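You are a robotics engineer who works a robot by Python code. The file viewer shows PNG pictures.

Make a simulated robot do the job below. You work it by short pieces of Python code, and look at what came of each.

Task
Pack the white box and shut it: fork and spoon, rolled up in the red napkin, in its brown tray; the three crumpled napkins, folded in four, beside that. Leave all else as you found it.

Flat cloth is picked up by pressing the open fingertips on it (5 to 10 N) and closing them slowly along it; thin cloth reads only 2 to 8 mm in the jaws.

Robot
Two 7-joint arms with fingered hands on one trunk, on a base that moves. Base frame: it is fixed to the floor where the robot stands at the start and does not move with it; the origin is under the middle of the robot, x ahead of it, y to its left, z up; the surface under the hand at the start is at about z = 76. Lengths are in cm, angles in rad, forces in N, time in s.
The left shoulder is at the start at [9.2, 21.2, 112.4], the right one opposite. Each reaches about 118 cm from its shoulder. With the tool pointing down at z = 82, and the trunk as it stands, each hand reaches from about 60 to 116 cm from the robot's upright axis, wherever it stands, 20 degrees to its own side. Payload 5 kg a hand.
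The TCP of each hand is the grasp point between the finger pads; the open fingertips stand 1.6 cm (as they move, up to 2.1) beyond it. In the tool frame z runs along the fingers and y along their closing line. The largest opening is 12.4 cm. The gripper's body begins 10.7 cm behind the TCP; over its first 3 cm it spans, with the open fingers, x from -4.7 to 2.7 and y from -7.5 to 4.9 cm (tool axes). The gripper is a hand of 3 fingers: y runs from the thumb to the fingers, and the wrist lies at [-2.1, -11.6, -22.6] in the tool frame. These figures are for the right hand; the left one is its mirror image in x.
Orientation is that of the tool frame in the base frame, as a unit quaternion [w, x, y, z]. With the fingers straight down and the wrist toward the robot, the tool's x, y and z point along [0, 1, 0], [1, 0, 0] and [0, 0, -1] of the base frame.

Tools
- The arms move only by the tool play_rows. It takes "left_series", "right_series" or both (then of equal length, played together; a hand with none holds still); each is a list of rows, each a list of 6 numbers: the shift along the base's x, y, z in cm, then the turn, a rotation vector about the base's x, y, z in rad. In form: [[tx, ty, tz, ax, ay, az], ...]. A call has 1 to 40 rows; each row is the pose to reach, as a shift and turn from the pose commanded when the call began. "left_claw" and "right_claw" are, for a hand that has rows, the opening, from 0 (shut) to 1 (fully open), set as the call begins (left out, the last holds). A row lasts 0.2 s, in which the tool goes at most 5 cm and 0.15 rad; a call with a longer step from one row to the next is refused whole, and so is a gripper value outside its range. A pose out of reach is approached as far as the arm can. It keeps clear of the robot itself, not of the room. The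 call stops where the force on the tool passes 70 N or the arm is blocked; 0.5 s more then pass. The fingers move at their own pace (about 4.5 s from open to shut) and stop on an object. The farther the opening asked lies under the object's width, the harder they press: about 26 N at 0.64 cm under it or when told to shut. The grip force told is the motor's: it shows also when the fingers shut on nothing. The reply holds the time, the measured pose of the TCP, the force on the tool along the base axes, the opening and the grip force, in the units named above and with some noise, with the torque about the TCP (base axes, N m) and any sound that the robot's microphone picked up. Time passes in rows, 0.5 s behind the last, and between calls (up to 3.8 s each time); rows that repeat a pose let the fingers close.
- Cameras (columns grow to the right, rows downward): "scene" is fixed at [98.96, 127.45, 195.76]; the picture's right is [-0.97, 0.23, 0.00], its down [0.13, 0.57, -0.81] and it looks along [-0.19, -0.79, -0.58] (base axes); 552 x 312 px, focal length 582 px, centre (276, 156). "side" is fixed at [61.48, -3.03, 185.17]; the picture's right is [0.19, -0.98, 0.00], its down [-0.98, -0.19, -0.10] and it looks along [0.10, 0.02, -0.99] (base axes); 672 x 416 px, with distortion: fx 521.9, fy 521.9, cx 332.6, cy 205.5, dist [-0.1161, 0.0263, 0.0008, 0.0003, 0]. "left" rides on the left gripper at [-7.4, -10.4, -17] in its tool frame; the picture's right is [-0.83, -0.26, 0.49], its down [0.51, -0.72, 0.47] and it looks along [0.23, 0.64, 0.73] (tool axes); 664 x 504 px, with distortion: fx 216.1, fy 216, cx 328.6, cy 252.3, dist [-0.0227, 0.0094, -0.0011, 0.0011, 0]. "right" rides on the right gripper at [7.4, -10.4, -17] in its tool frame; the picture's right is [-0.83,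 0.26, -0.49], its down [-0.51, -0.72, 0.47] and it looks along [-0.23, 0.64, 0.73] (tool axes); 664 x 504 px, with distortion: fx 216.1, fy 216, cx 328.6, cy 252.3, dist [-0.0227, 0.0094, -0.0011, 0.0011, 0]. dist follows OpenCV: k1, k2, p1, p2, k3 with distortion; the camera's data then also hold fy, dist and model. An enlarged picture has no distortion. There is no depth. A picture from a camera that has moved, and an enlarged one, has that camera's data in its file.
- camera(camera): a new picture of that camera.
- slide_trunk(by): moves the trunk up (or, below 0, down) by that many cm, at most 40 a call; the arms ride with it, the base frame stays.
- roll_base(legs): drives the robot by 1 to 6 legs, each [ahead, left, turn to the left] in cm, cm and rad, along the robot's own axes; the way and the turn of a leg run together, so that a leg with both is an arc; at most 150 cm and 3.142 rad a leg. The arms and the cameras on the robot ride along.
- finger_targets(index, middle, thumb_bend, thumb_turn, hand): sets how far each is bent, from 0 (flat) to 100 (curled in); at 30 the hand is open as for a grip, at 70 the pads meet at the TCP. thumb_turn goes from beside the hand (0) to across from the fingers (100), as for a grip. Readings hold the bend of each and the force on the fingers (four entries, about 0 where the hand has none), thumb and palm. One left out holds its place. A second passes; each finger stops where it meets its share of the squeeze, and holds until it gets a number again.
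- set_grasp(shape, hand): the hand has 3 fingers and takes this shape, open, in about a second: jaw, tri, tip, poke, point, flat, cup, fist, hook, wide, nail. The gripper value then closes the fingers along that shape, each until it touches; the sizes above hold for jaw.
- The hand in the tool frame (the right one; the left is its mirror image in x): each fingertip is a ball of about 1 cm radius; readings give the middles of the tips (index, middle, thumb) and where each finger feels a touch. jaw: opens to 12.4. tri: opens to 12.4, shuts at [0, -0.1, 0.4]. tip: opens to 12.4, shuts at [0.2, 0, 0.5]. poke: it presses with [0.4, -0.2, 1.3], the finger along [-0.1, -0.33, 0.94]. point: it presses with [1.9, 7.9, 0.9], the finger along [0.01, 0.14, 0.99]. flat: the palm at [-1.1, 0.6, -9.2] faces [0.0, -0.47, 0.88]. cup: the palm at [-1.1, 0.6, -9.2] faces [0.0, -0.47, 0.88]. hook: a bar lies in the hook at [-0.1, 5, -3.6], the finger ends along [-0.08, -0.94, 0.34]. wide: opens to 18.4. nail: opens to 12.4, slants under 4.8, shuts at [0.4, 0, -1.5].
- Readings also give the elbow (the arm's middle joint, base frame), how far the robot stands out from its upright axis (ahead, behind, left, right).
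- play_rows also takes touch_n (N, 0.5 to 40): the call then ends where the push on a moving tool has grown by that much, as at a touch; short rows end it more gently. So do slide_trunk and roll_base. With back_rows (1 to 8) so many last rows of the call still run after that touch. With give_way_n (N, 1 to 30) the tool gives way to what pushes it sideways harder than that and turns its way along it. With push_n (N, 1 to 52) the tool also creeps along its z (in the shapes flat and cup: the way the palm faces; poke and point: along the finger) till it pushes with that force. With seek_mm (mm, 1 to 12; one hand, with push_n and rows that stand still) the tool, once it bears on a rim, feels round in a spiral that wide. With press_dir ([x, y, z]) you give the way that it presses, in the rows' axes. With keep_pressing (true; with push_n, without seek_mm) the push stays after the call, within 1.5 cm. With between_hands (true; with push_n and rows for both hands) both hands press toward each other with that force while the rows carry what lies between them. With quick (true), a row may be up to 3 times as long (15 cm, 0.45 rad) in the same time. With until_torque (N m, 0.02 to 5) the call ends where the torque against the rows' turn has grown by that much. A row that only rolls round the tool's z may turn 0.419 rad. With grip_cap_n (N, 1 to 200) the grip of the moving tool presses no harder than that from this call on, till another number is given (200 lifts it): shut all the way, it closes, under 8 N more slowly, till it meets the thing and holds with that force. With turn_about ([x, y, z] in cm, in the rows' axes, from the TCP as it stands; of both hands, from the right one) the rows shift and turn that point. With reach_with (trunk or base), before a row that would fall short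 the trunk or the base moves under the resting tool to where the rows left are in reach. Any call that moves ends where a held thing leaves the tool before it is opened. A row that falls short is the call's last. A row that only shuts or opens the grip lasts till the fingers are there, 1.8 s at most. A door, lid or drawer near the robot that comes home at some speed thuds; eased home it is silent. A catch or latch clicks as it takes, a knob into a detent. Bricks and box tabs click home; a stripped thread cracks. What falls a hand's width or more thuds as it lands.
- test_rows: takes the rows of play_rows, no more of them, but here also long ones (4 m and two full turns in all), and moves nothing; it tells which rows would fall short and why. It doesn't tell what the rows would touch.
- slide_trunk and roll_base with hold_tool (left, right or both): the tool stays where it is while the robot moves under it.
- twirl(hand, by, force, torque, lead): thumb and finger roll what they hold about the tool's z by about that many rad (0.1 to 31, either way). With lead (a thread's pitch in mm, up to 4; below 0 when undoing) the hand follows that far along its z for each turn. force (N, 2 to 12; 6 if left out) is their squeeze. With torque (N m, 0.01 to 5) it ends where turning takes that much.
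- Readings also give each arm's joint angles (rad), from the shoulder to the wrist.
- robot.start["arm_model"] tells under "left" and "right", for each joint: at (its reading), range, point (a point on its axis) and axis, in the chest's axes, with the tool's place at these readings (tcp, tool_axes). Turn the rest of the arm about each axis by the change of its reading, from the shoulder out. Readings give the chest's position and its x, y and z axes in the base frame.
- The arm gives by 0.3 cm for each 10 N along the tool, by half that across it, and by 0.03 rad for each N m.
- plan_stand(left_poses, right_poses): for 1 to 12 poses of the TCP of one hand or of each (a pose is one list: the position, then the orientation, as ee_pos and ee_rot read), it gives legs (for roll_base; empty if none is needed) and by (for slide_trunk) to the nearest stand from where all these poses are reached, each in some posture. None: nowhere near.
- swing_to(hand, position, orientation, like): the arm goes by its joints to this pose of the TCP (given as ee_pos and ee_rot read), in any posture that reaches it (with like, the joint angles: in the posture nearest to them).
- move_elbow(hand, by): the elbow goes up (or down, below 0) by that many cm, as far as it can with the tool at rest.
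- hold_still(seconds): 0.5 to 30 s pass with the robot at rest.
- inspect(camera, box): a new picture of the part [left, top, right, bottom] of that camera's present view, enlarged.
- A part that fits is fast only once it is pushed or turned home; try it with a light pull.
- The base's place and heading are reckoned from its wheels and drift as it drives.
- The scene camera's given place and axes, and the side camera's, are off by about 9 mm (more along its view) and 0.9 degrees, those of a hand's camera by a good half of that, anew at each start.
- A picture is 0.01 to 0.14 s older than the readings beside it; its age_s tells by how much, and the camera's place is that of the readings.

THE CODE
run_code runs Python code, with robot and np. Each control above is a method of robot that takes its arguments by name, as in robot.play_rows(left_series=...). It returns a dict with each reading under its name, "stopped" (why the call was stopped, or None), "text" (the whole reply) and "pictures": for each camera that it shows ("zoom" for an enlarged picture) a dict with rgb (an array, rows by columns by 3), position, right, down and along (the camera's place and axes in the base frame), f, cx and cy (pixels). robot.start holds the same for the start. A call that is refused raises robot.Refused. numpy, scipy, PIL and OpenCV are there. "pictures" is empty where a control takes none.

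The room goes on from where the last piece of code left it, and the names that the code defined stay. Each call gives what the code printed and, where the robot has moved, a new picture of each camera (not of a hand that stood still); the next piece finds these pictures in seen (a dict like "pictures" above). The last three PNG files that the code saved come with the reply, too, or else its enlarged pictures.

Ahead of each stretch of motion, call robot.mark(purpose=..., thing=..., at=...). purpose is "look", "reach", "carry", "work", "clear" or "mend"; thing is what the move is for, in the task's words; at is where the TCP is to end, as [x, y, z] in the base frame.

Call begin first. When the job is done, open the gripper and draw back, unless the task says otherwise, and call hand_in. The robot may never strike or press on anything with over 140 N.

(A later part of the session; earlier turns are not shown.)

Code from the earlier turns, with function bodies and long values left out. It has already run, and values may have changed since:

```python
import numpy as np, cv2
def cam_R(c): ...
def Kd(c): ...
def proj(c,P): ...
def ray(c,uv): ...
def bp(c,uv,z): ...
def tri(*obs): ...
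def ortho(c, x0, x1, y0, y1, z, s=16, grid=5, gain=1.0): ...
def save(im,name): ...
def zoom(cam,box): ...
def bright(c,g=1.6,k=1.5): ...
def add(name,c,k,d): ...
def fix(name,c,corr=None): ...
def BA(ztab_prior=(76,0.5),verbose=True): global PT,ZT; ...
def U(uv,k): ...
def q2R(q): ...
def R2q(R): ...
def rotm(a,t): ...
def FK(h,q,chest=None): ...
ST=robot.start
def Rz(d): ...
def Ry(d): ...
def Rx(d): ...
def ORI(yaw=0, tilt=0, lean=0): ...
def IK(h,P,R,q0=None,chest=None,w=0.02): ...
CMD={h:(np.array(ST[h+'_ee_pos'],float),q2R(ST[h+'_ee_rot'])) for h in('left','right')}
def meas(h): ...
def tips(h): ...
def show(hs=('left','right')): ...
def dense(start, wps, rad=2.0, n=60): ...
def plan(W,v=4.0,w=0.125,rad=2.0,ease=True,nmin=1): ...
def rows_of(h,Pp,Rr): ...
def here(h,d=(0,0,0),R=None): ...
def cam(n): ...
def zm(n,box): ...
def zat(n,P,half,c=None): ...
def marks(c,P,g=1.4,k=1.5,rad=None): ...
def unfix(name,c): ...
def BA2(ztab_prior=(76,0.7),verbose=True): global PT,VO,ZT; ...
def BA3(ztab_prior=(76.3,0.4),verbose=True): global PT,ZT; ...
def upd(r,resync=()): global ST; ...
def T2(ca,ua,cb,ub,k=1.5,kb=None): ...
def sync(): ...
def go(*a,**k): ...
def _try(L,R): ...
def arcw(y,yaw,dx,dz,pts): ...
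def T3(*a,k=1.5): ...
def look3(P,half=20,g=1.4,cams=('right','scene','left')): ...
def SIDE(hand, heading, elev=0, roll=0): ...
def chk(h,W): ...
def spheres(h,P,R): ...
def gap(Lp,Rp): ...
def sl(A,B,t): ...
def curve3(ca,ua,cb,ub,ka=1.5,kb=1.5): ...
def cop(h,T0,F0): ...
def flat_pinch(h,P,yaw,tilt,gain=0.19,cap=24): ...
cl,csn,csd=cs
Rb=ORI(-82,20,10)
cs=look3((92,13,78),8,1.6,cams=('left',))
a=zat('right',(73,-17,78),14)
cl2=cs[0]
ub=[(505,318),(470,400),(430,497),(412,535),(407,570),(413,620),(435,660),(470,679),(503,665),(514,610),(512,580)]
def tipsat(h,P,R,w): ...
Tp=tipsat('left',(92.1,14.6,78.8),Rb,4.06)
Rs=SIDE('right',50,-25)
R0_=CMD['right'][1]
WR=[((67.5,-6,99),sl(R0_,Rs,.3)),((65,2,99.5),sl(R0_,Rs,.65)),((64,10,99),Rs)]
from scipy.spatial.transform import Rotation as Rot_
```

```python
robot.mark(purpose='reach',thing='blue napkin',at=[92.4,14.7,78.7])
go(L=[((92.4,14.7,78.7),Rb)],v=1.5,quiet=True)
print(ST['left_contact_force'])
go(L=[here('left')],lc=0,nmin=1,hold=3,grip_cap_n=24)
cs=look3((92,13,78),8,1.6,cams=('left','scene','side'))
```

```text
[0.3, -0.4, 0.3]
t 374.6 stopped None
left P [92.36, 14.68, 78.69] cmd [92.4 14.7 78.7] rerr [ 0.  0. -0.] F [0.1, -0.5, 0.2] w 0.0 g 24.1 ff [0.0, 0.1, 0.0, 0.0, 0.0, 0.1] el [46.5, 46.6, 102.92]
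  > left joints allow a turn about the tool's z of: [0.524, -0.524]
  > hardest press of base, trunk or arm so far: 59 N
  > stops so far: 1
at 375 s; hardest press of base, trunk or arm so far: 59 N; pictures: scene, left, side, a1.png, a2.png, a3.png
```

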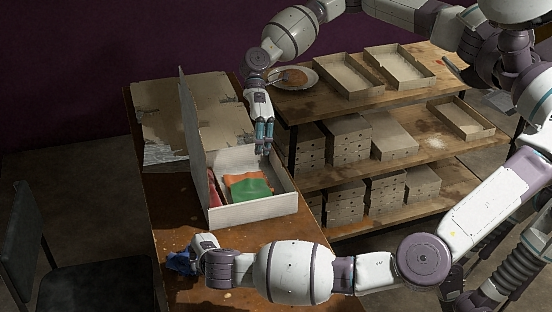

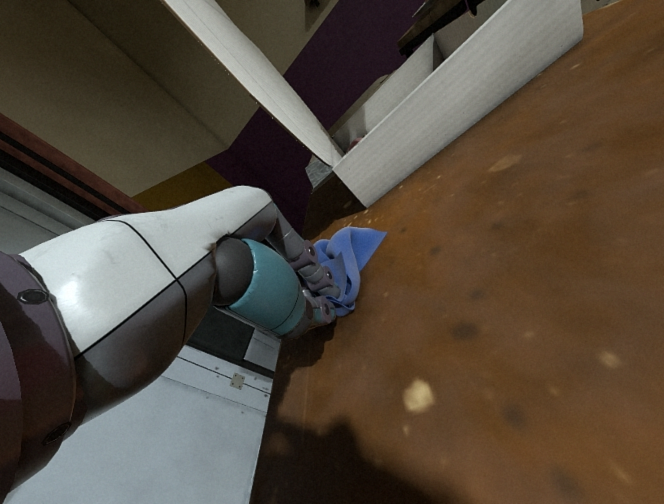

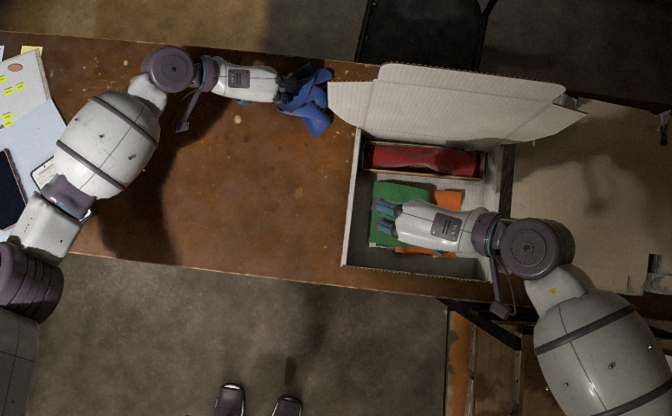

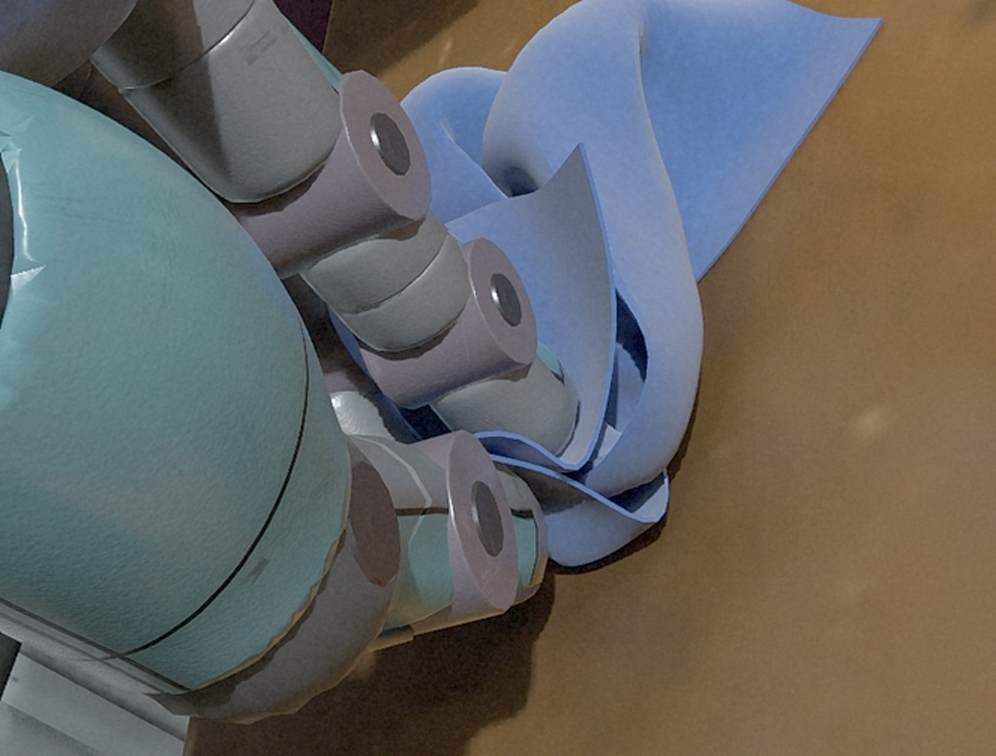

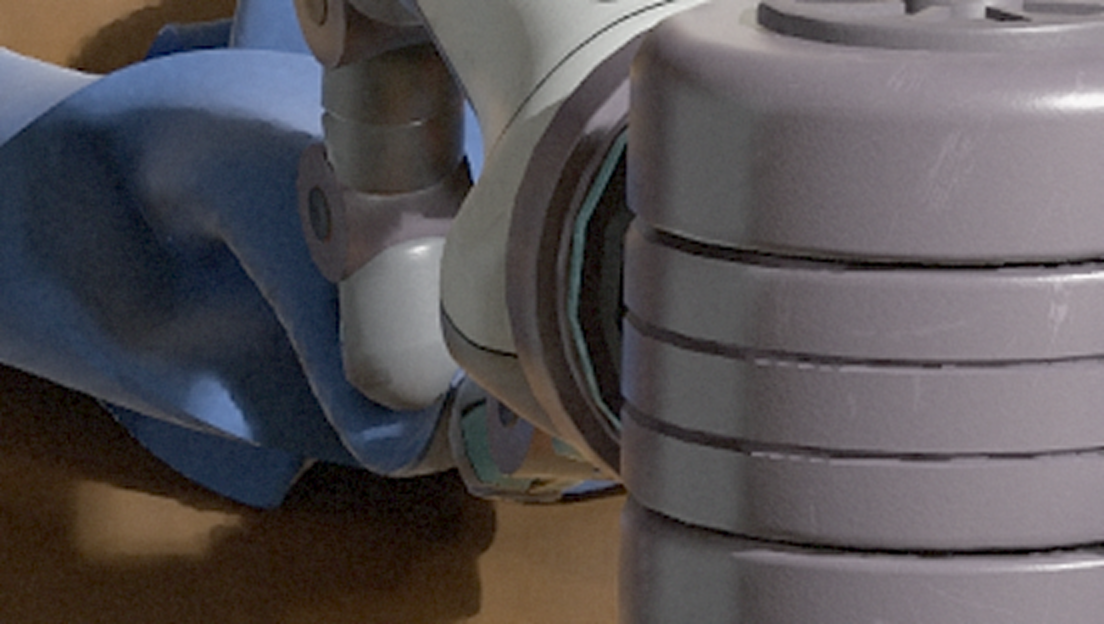

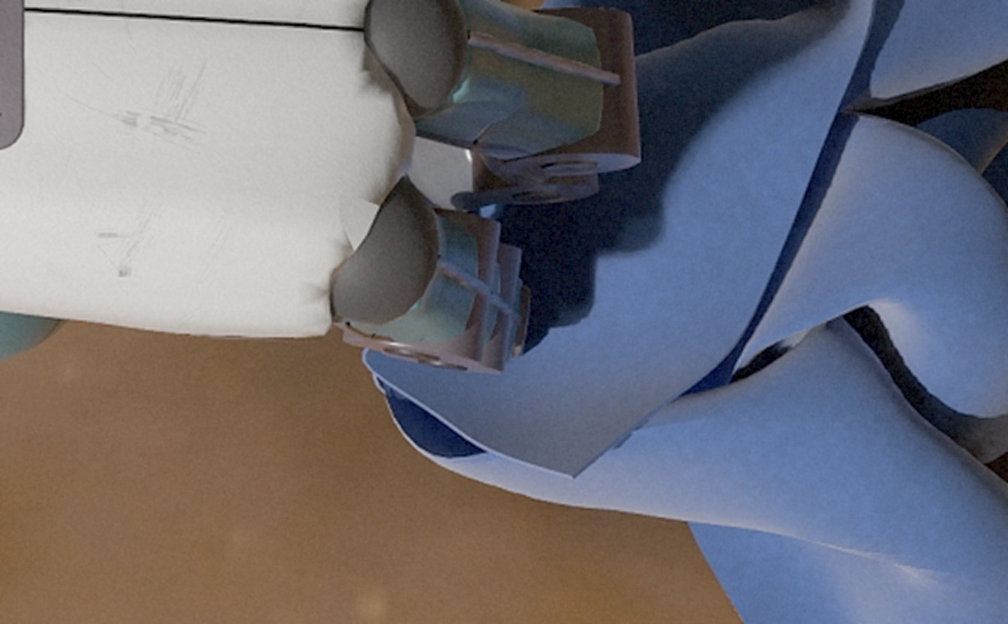

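```python
robot.mark(purpose='carry',thing='blue napkin',at=[74,25,110])
WL=[((91.3,16.3,85),Rb),((86,21,97),ORI(-75,20,6)),((74,25,110),ORI(-62,18,0))]
WR=[((68.5,-9,98.5),sl(R0_,Rs,.18)),((65.5,-1,99.5),sl(R0_,Rs,.55)),((63,9,98),Rs)]
print(gap(WL[-1],WR[-1]))
go(L=WL,R=WR,v=3.2,rad=3)
cs=look3((74,23,97),24,1.5,cams=('right','scene','left'))
```

```text
(np.float64(19.5), 7, 7)
t 379.0 stopped None
left P [73.98, 24.96, 109.96] cmd [ 74.  25. 110.] rerr [ 0.001 -0.005 -0.001] F [0.3, -0.4, 0.2] w 0.0 g 24.0 ff [0.0, 0.0, 0.0, 0.0, 0.0, 0.1] el [35.3, 70.49, 117.08]
right P [62.98, 8.89, 98.02] cmd [63.  9. 98.] rerr [0.001 0.002 0.005] F [0.2, 0.3, -0.2] w 2.94 g 0.1 ff [0.0, 0.0, 0.0, 0.0, 0.0, 0.0] el [33.51, -43.88, 105.89]
  > left joints allow a turn about the tool's z of: [2.793, -2.967]
  > right joints allow a turn about the tool's z of: [1.396, -3.491]
  > hardest press of base, trunk or arm so far: 59 N
  > stops so far: 1
at 381 s; hardest press of base, trunk or arm so far: 59 N; pictures: scene, right, left, side, a1.png, a2.png, a3.png
```

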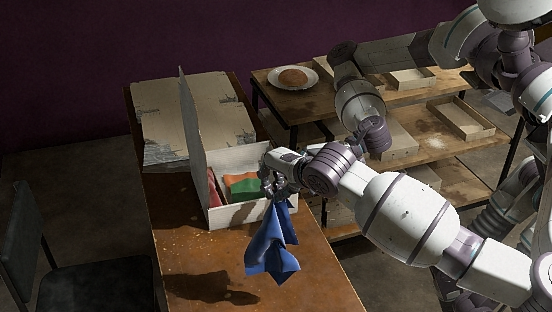

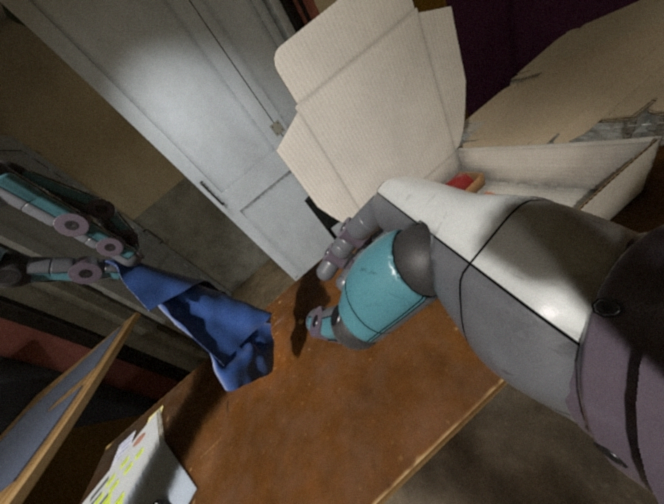

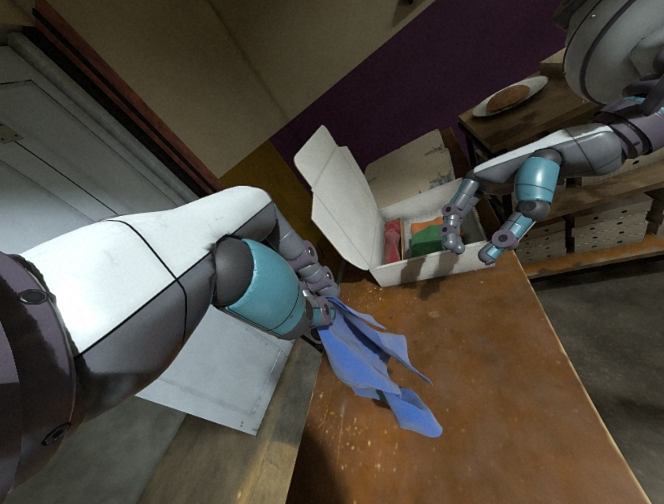

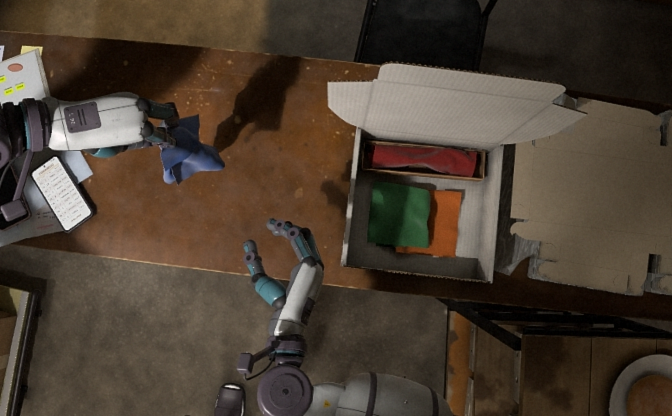

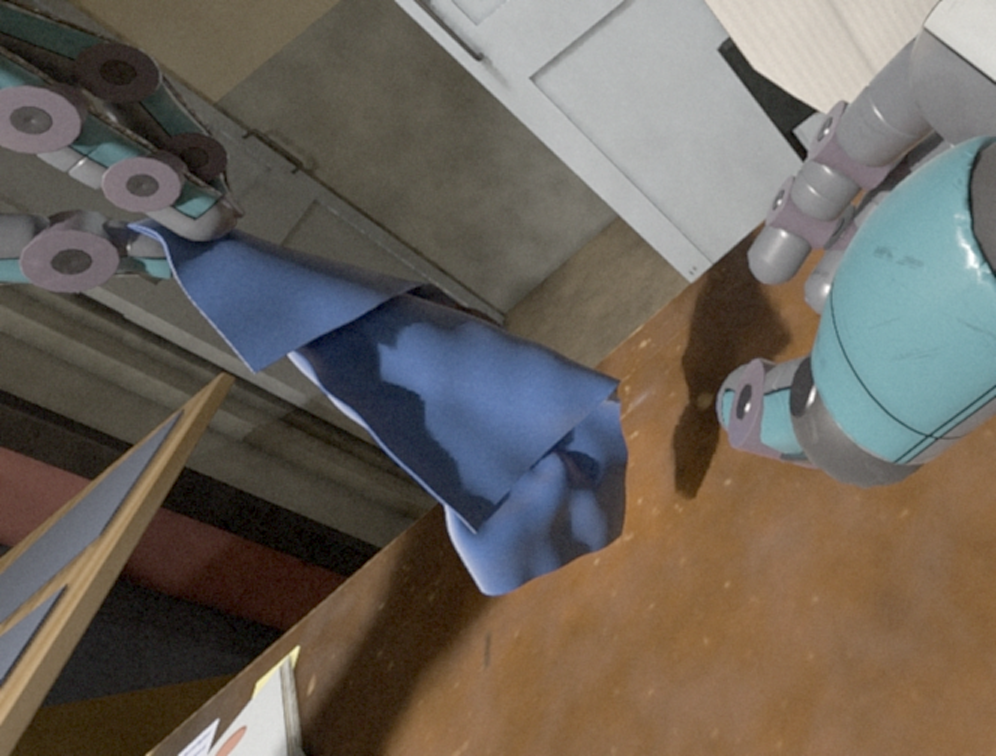

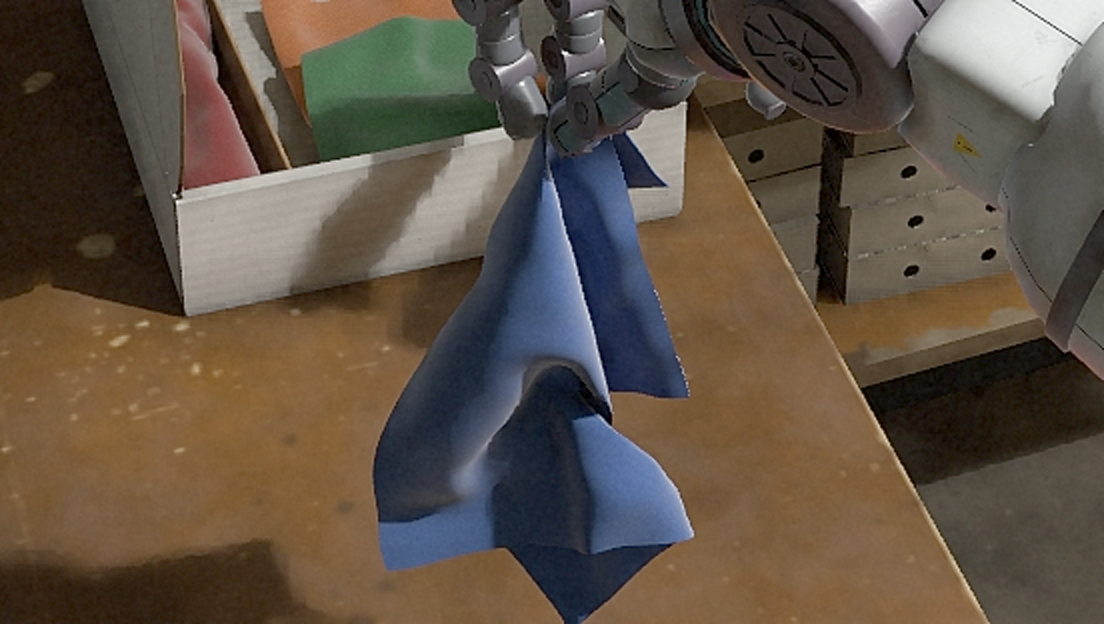

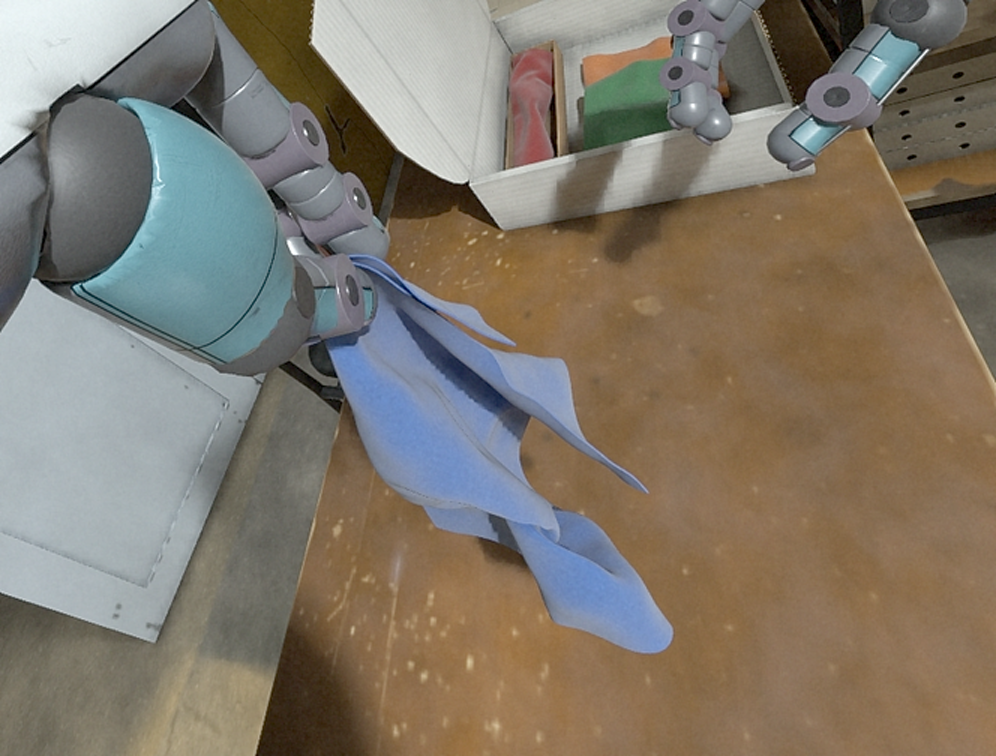

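```python
cr,csn,cl=cs
print('N',tri((cr,U((476,531),1.5)),(csn,U((689,397),2)),(cl,U((647,491),1.5))))
print('T',tri((cr,U((255,372),1.5)),(csn,U((667,186),2)),(cl,U((515,344),1.5))))
N0=tri((cr,U((476,531),1.5)),(cl,U((647,491),1.5)))[0];print(N0)
cs2=look3(N0+[1,-1,1.5],10,1.7,cams=('right','side','left'))
```

```text
N (array([68.53, 26.39, 94.34]), [array([3.2, 3.8]), array([ 3.5, -2.3]), array([-9.1, -0.6])])
T (array([ 69.57,  25.47, 105.46]), [array([3.4, 3.9]), array([4. , 0.7]), array([-9.1, -5.6])])
[68.16 26.27 94.74]
at 382 s; hardest press of base, trunk or arm so far: 59 N; pictures: a1.png, a2.png, a3.png
```

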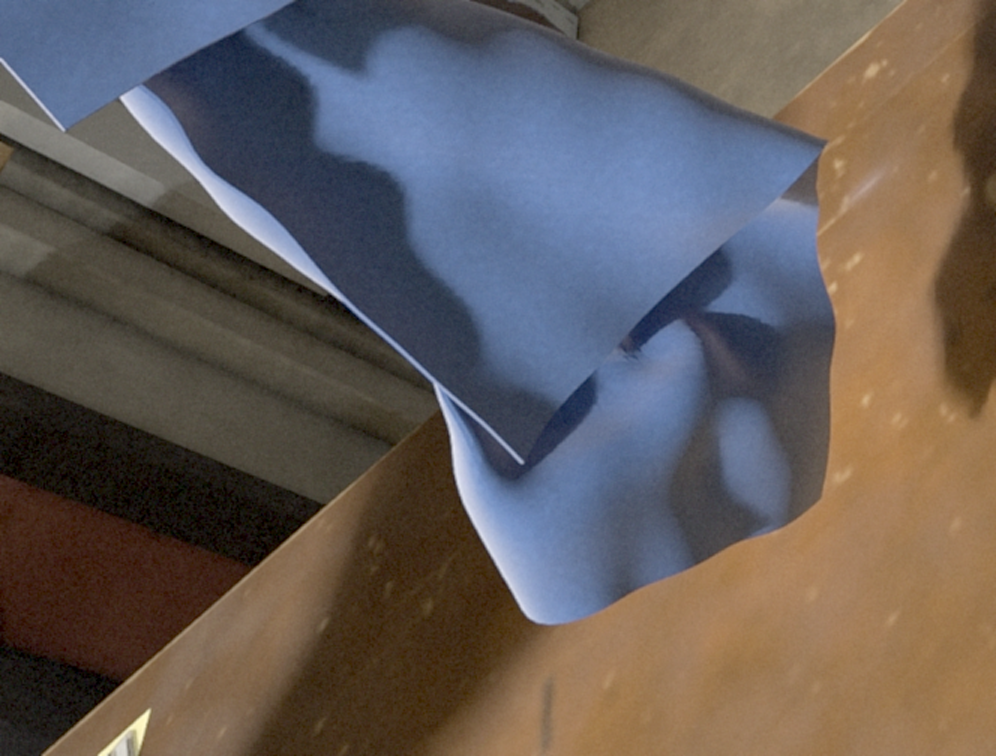

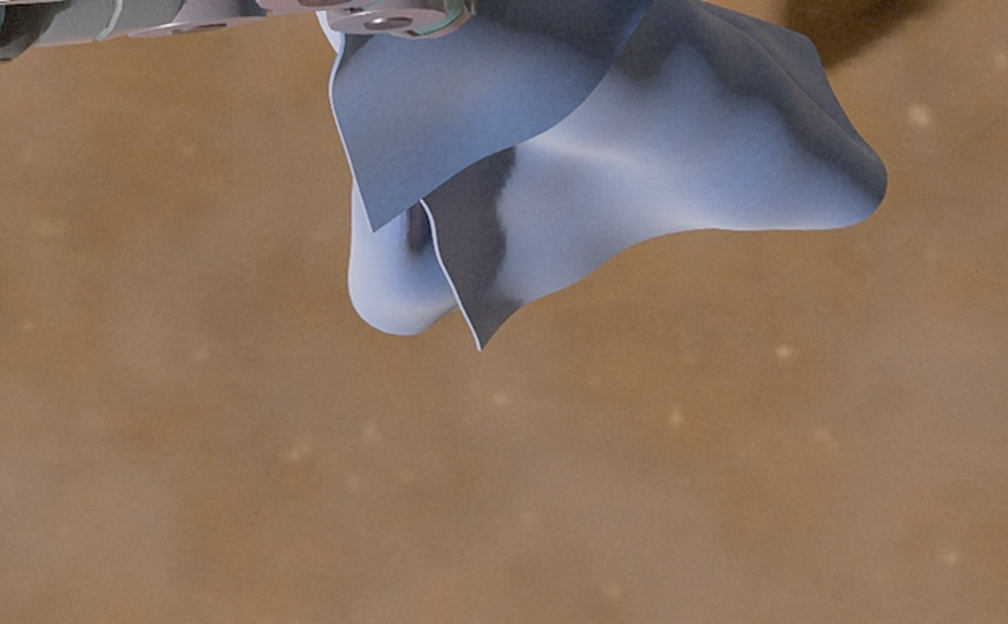

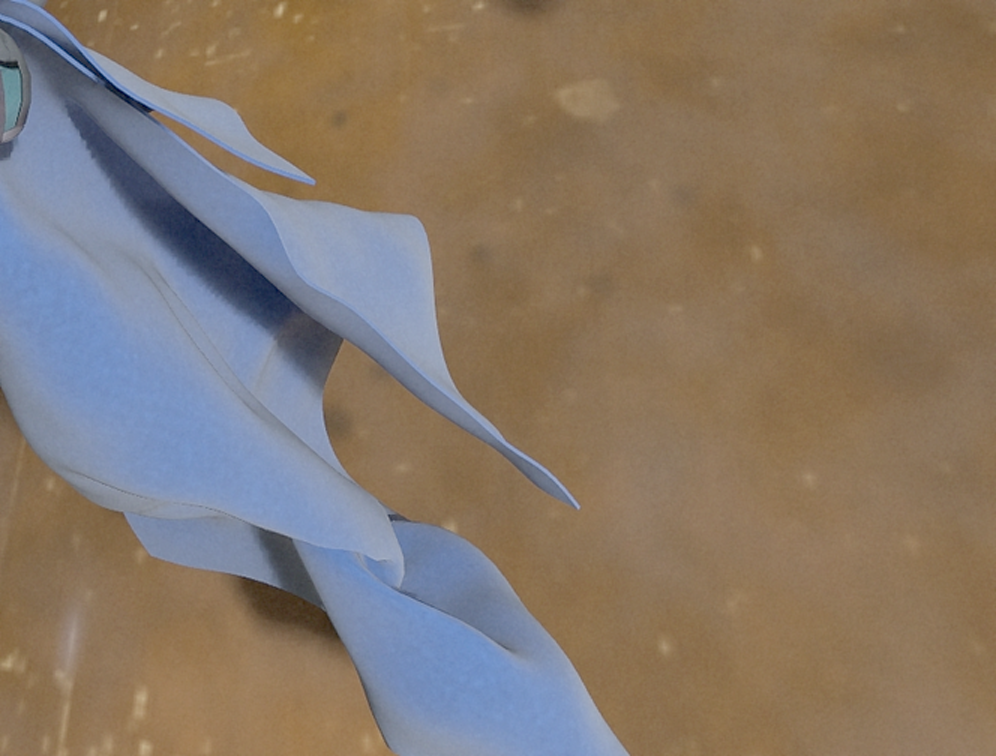

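```python
cr,csd,cl=cs2
print(tri((cr,U((523,464),1.5)),(csd,U((480,350),1.5)),(cl,U((579,508),1.5))))
print(tri((cr,U((523,464),1.5)),(csd,U((480,350),1.5))))
print('bottom edge');Eb=curve3(cr,[(523,464),(555,410),(590,375),(625,345),(660,295),(720,245),(780,195)],csd,[(480,350),(497,325),(520,305),(580,280),(650,238),(720,228),(830,229),(880,205),(887,180)])
print('vertical edge');Ev=curve3(cr,[(523,464),(480,424),(440,387),(390,342),(335,293)],csd,[(480,350),(470,322),(458,297),(440,260),(433,222),(420,200)])
print('with left');curve3(cr,[(523,464),(480,424),(440,387),(390,342),(335,293)],cl,[(579,508),(540,482),(500,452),(430,405),(345,340),(290,295),(230,230)])
a=zat('scene',(71,27,92),12);save(bright(a,1.9,2),'a1.png')
```

```text
(array([68.49, 26.59, 94.36]), [array([ 1.3, 11.5]), array([-4.9,  0.9]), array([-12.6, -12.5])])
(array([68.54, 26.31, 94.71]), [array([-0.7,  0.6]), array([ 0.7, -0.3])])
bottom edge
(523, 464) [68.58 26.32 94.68] [482. 347.] 0.1
(555, 410) [69.64 25.8  94.47] [520. 305.] 0.2
(590, 375) [70.19 25.12 94.22] [561. 288.] 0.4
(625, 345) [70.8  24.54 93.82] [600. 268.] 0.1
(660, 295) [71.66 23.67 93.69] [651. 238.] 0.1
(720, 245) [72.24 22.2  93.33] [729. 228.] 0.2
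(780, 195) [72.6  20.52 93.12] [813. 229.] 0.2
vertical edge
(523, 464) [70.64 28.26 93.1 ] [437. 246.] 0.1
(480, 424) [70.47 27.67 94.83] [437. 246.] 0.1
(440, 387) [70.31 27.15 96.35] [437. 246.] 0.1
(390, 342) [69.07 25.64 98.68] [461. 303.] 0.1
(335, 293) [ 69.41  25.54 100.1 ] [448. 276.] 0.2
with left
(523, 464) [68.83 26.55 94.49] [540. 482.] 0.1
(480, 424) [69.19 26.5  95.72] [502. 454.] 0.3
(440, 387) [69.57 26.48 96.82] [464. 428.] 0.1
(390, 342) [69.98 26.45 98.16] [418. 396.] 0.1
(335, 293) [70.39 26.38 99.61] [369. 359.] 0.1
at 382 s; hardest press of base, trunk or arm so far: 59 N; pictures: a1.png
```

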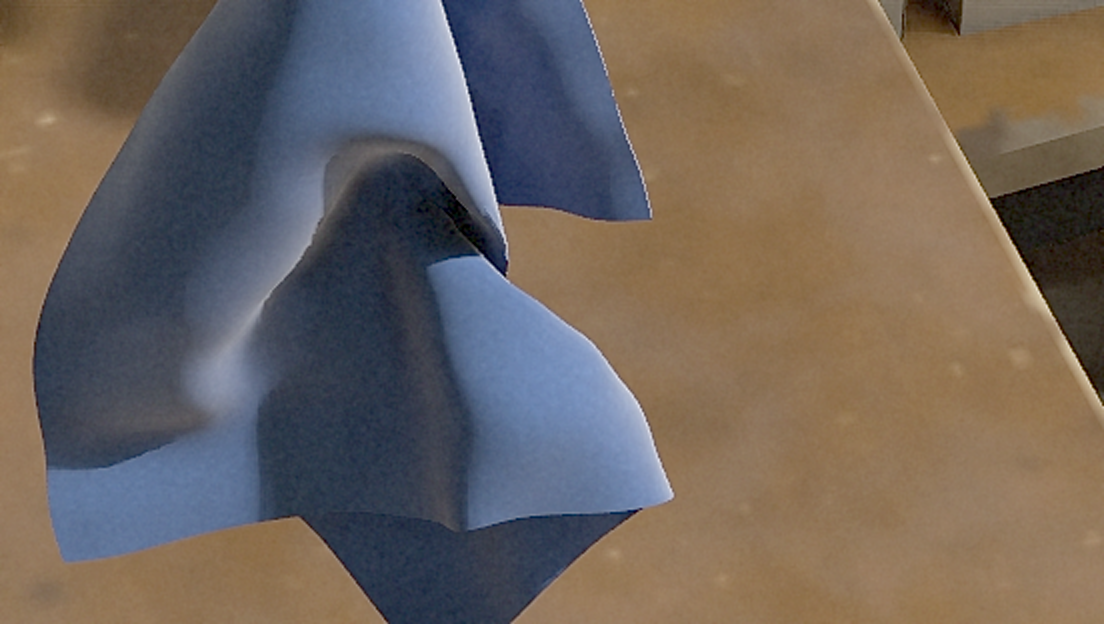

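```python
RL1=ORI(21,12,-8)
WL=[((74.5,26,110.5),ORI(-20,16,-3)),((75,27,111),RL1)]
Rs2=SIDE('right',48,-18)
WR=[((65.5,12.5,98),sl(Rs,Rs2,.5)),((68.3,16.2,98.5),Rs2)]
chk('left',WL);chk('right',WR);print(gap(WL[-1],WR[-1]),gap(WL[-1],((74.5,23,96.8),Rs2)))
RL1=ORI(21,18,0);WL=[((74.5,26,110.5),ORI(-20,18,0)),((75,27,111),RL1)]
chk('left',WL);print(gap(WL[-1],WR[-1]),gap(WL[-1],((74.5,23,96.8),Rs2)))
go(L=WL,R=WR,test=True)
```

```text
left [ 74.5  26.  110.5] [ 1.65  0.96 -1.06  2.08  0.91 -1.11  0.77] 0.0 [[35.0, 70.0, 117.0], [59.0, 35.0, 129.0]]
left [ 75  27 111] [ 1.69  0.79 -1.08  2.1   0.63 -1.7   1.43] 0.0 [[41.0, 65.0, 116.0], [58.0, 26.0, 130.0]]
right [65.5 12.5 98. ] [ 1.35  0.77 -1.44  2.31 -0.26 -1.35  2.77] 0.0 [[36.0, -40.0, 104.0], [42.0, 4.0, 104.0]]
right [68.3 16.2 98.5] [ 1.35  0.67 -1.43  2.22 -0.3  -1.35  2.81] 0.0 [[38.0, -36.0, 102.0], [45.0, 8.0, 103.0]]
(np.float64(14.3), 7, 7) (np.float64(10.3), 4, 0)
left [ 74.5  26.  110.5] [ 1.64  0.95 -1.06  2.11  0.83 -1.13  0.8 ] 0.0 [[35.0, 70.0, 116.0], [58.0, 34.0, 128.0]]
left [ 75  27 111] [ 1.78  0.75 -1.23  2.11  0.53 -1.8   1.43] 0.0 [[43.0, 63.0, 119.0], [57.0, 23.0, 129.0]]
(np.float64(11.8), 5, 0) (np.float64(9.6), 4, 0)
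13 rows: every row is in reach
left fingertips at the last pose, as now bent (base frame): [[75.9, 26.3, 110.7], [74.9, 28.6, 110.6], [74.0, 26.9, 110.3]]
right fingertips at the last pose, as now bent (base frame): [[70.7, 15.1, 99.1], [70.2, 14.6, 96.8], [66.7, 18.3, 98.3]]
at 382 s; hardest press of base, trunk or arm so far: 59 N; pictures: scene, side
```

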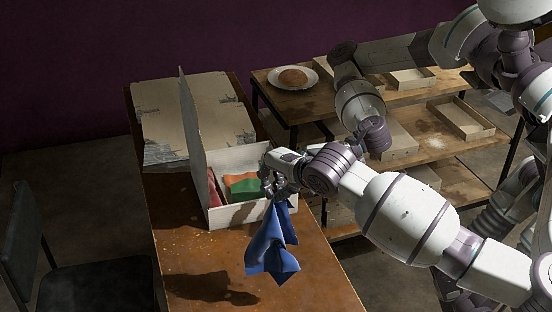

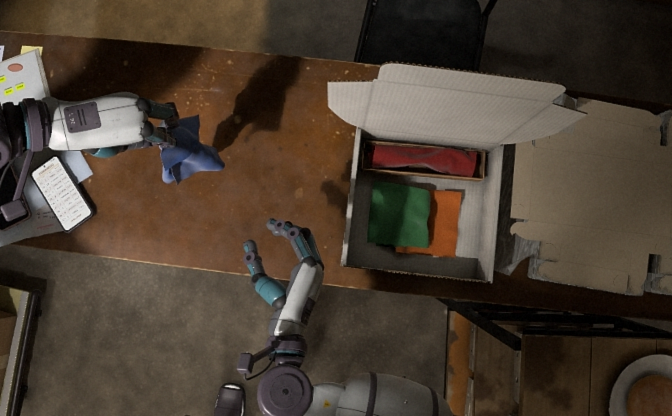

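```python
robot.mark(purpose='reach',thing='blue napkin corner',at=[68.3,16.2,98.5])
go(L=WL,R=WR,rc=3.6,v=3,w=0.12,rad=2)
cs=look3((74,23,96),12,1.7,cams=('right','scene','left'))
```

```text
t 385.3 stopped None
left P [74.98, 27.06, 110.98] cmd [ 75.  27. 111.] rerr [-0.004  0.001  0.003] F [-0.2, 0.1, -0.4] w 0.0 g 24.1 ff [0.0, 0.0, 0.1, 0.0, 0.0, 0.0] el [43.21, 62.91, 117.11]
right P [68.35, 16.25, 98.49] cmd [68.3 16.2 98.5] rerr [ 0.001  0.    -0.002] F [0.3, 0.2, -0.5] w 3.42 g 0.1 ff [0.1, 0.1, 0.0, 0.0, 0.0, 0.0] el [34.9, -35.0, 96.62]
  > left joints allow a turn about the tool's z of: [4.538, -1.396]
  > right joints allow a turn about the tool's z of: [1.745, -4.014]
  > hardest press of base, trunk or arm so far: 59 N
  > stops so far: 1
at 387 s; hardest press of base, trunk or arm so far: 59 N; pictures: scene, right, left, side, a1.png, a2.png, a3.png
```

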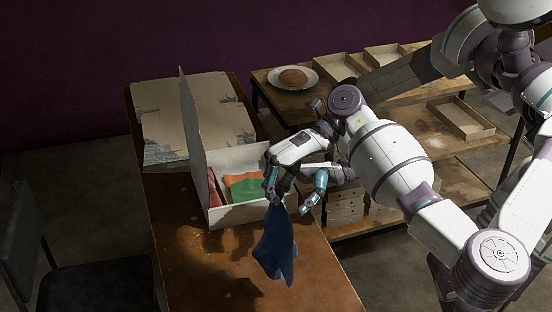

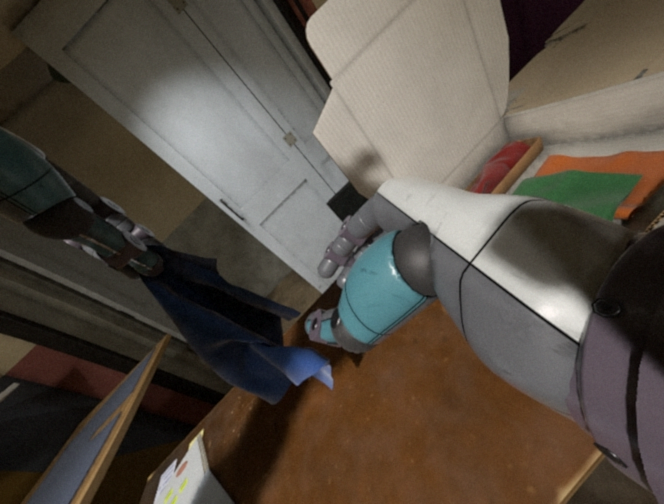

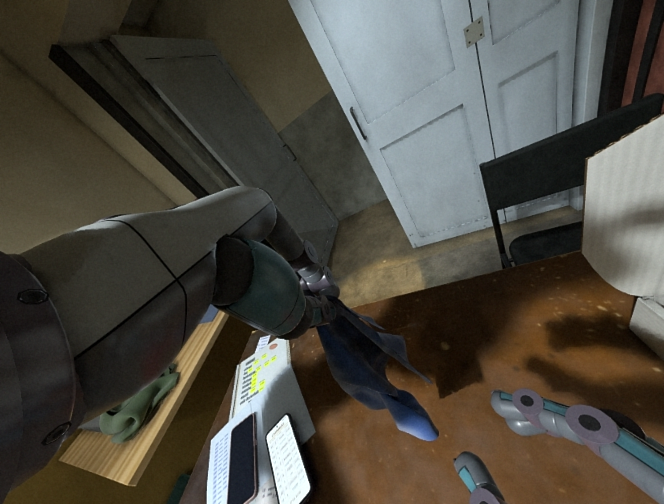

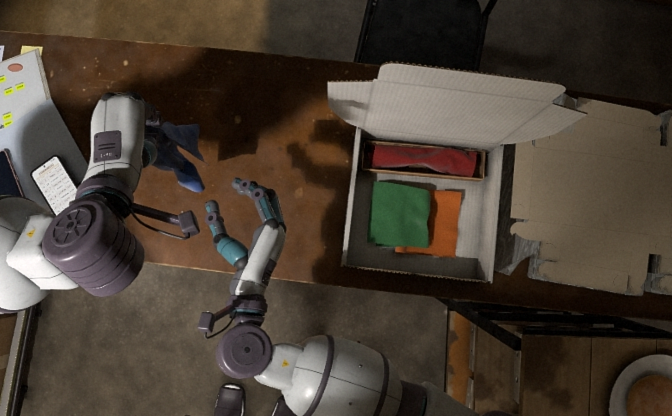

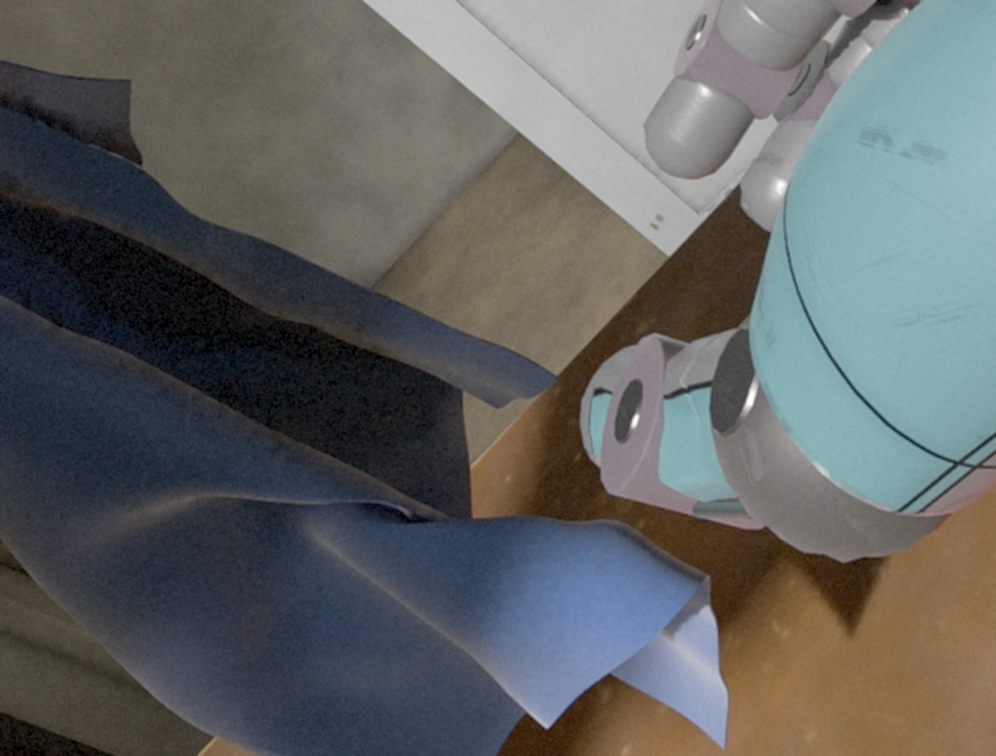

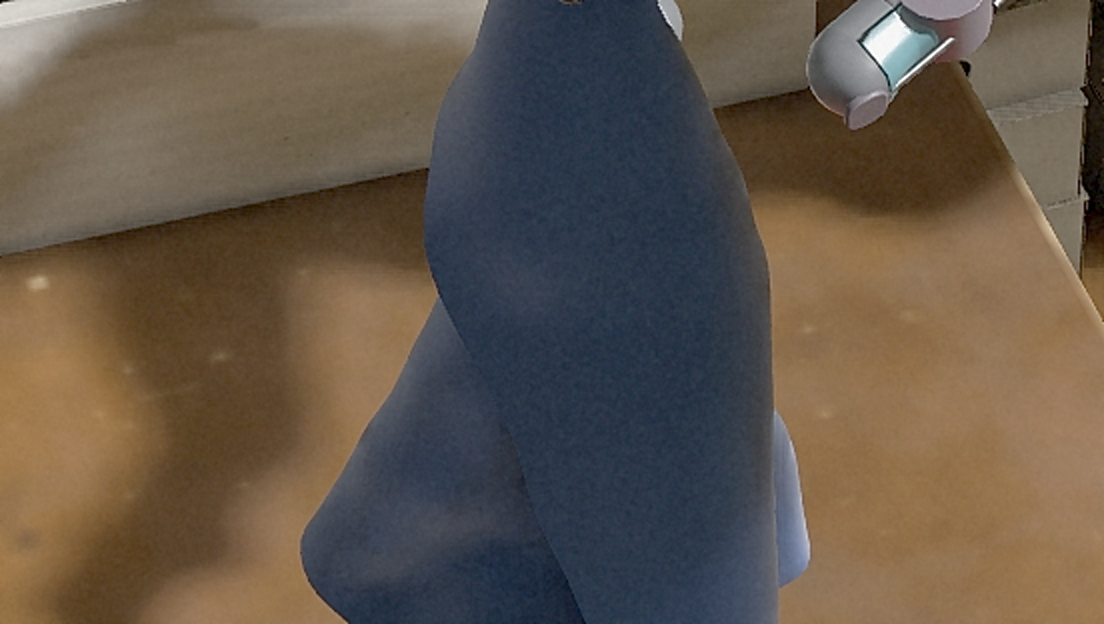

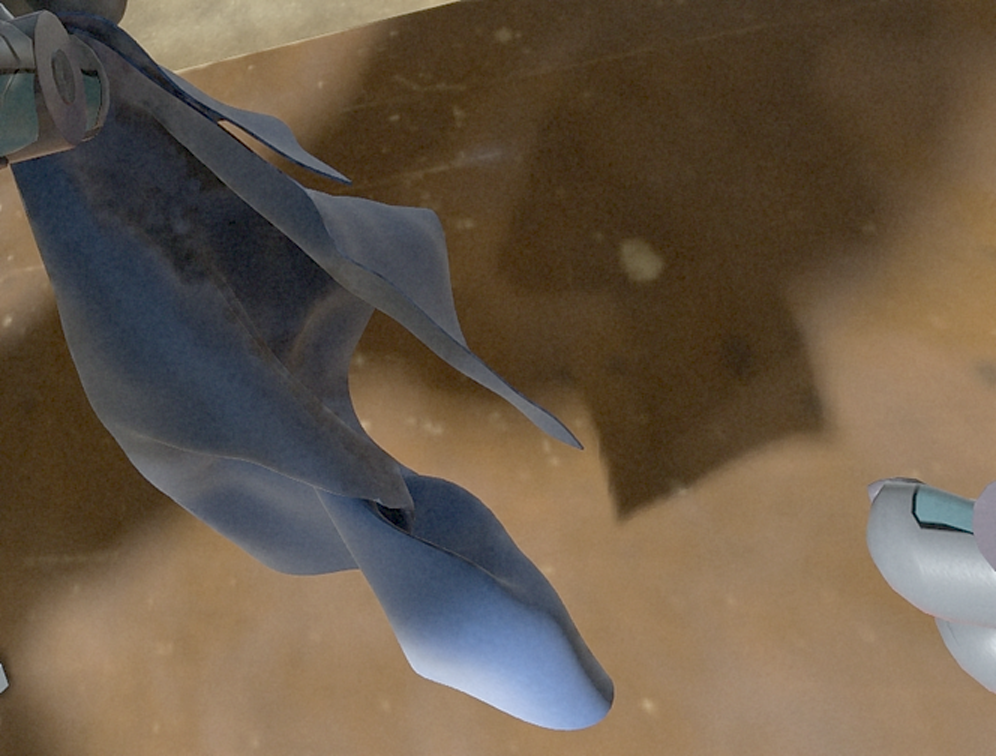

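```python
cr,csn,cl=cs
print([ (k,ST[k]) for k in ST if 'chest' in k])
print(tri((cr,U((557,378),1.5)),(cl,U((583,448),1.5))))
csd=zat('side',(74,23,96),10);save(bright(csd,1.9,1.5),'a1.png')
print('vertical');Ev=curve3(cr,[(557,378),(520,355),(470,335),(420,312),(370,288)],cl,[(583,448),(550,418),(500,378),(465,345),(420,308),(380,278),(340,255)])
print('bottom');Eb=curve3(cr,[(557,378),(545,392),(530,398),(515,400),(500,407)],cl,[(583,448),(555,432),(510,403),(470,378),(430,345),(375,308)])
```

```text
[('chest position', [4.94, 11.76, 126.79]), ('chest axes', [[0.9028, 0.0011, -0.4301], [-0.0012, 1.0, 0.0001], [0.4301, 0.0004, 0.9028]])]
(array([72.51, 21.46, 95.92]), [array([ 3.6, -3.7]), array([-5.1,  1.1])])
vertical
(557, 378) [73.19 21.93 95.45] [557. 424.] 0.1
(520, 355) [73.05 21.93 96.73] [540. 410.] 0.1
(470, 335) [73.17 22.29 97.98] [506. 383.] 0.1
(420, 312) [73.34 22.6  99.21] [473. 353.] 0.1
(370, 288) [ 73.4   22.83 100.47] [442. 326.] 0.1
bottom
(557, 378) [72.89 21.8  95.66] [561. 436.] 0.1
(545, 392) [73.32 22.43 95.32] [536. 420.] 0.0
(530, 398) [73.63 22.91 95.29] [515. 406.] 0.1
(515, 400) [73.8  23.24 95.44] [499. 396.] 0.1
(500, 407) [74.11 23.74 95.4 ] [478. 383.] 0.0
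at 387 s; hardest press of base, trunk or arm so far: 59 N; pictures: a1.png
```

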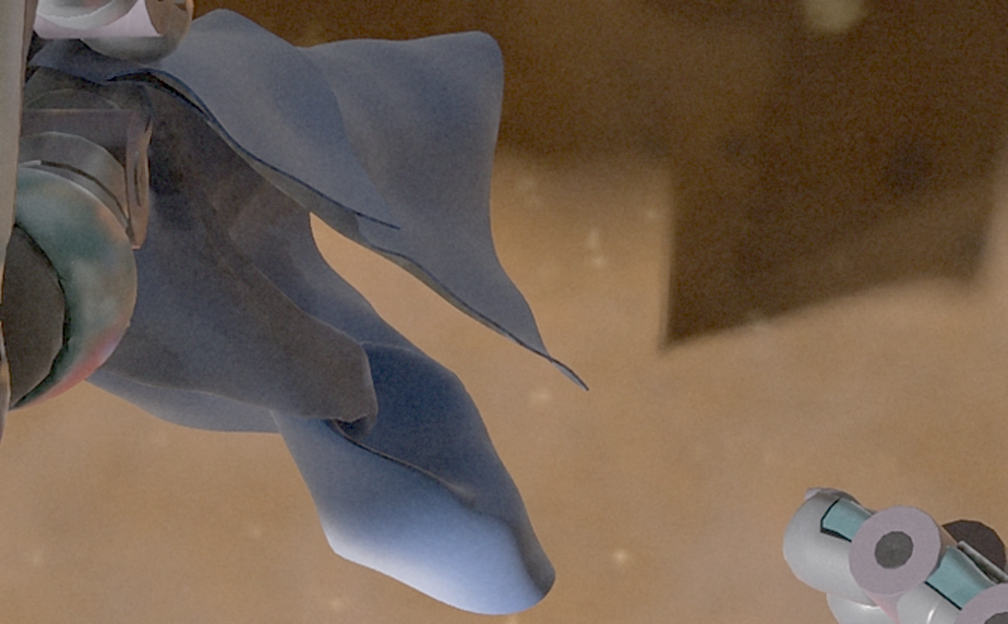

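```python
N1=tri((cr,U((557,378),1.5)),(csd,U((588,389),1.5)));print(N1)
print(tri((cr,U((557,378),1.5)),(csd,U((588,389),1.5)),(cl,U((583,448),1.5))))
N1=np.array([72.65,21.5,95.85])
e1=np.array([.69,.70,-.19]);e2=np.array([.12,.27,.955])
Rp=SIDE('right',47,-14)
Pp=N1+1.6*e1+1.6*e2-0.35*Rp[:,2]-0.2*Rp[:,0];print(Pp)
Tp=tipsat('right',Pp,Rp,3.4);print(Tp.round(1))
pts=np.vstack([Tp,N1+1.6*e1+1.6*e2])
save(marks(cr,pts,1.9,1.5,rad=1),'a1.png');save(marks(csd,pts,1.9,1.5,rad=1),'a2.png');save(marks(cl,pts,1.9,1.5,rad=1),'a3.png')
print(gap(CMD['left'],(Pp,Rp)))
```

```text
(array([72.9 , 21.57, 95.64]), [array([ 5. , -4.2]), array([-7.5, -0. ])])
(array([72.77, 21.48, 95.69]), [array([ 6.5, -4.6]), array([-5.9,  4.2]), array([-4.5, -4.8])])
[73.6813929  22.76824363 96.96461352]
[[76.2 21.5 97.6]
 [75.8 21.1 95.3]
 [72.  25.  96.8]]
(np.float64(11.1), 7, 7)
at 387 s; hardest press of base, trunk or arm so far: 59 N; pictures: a1.png, a2.png, a3.png
```

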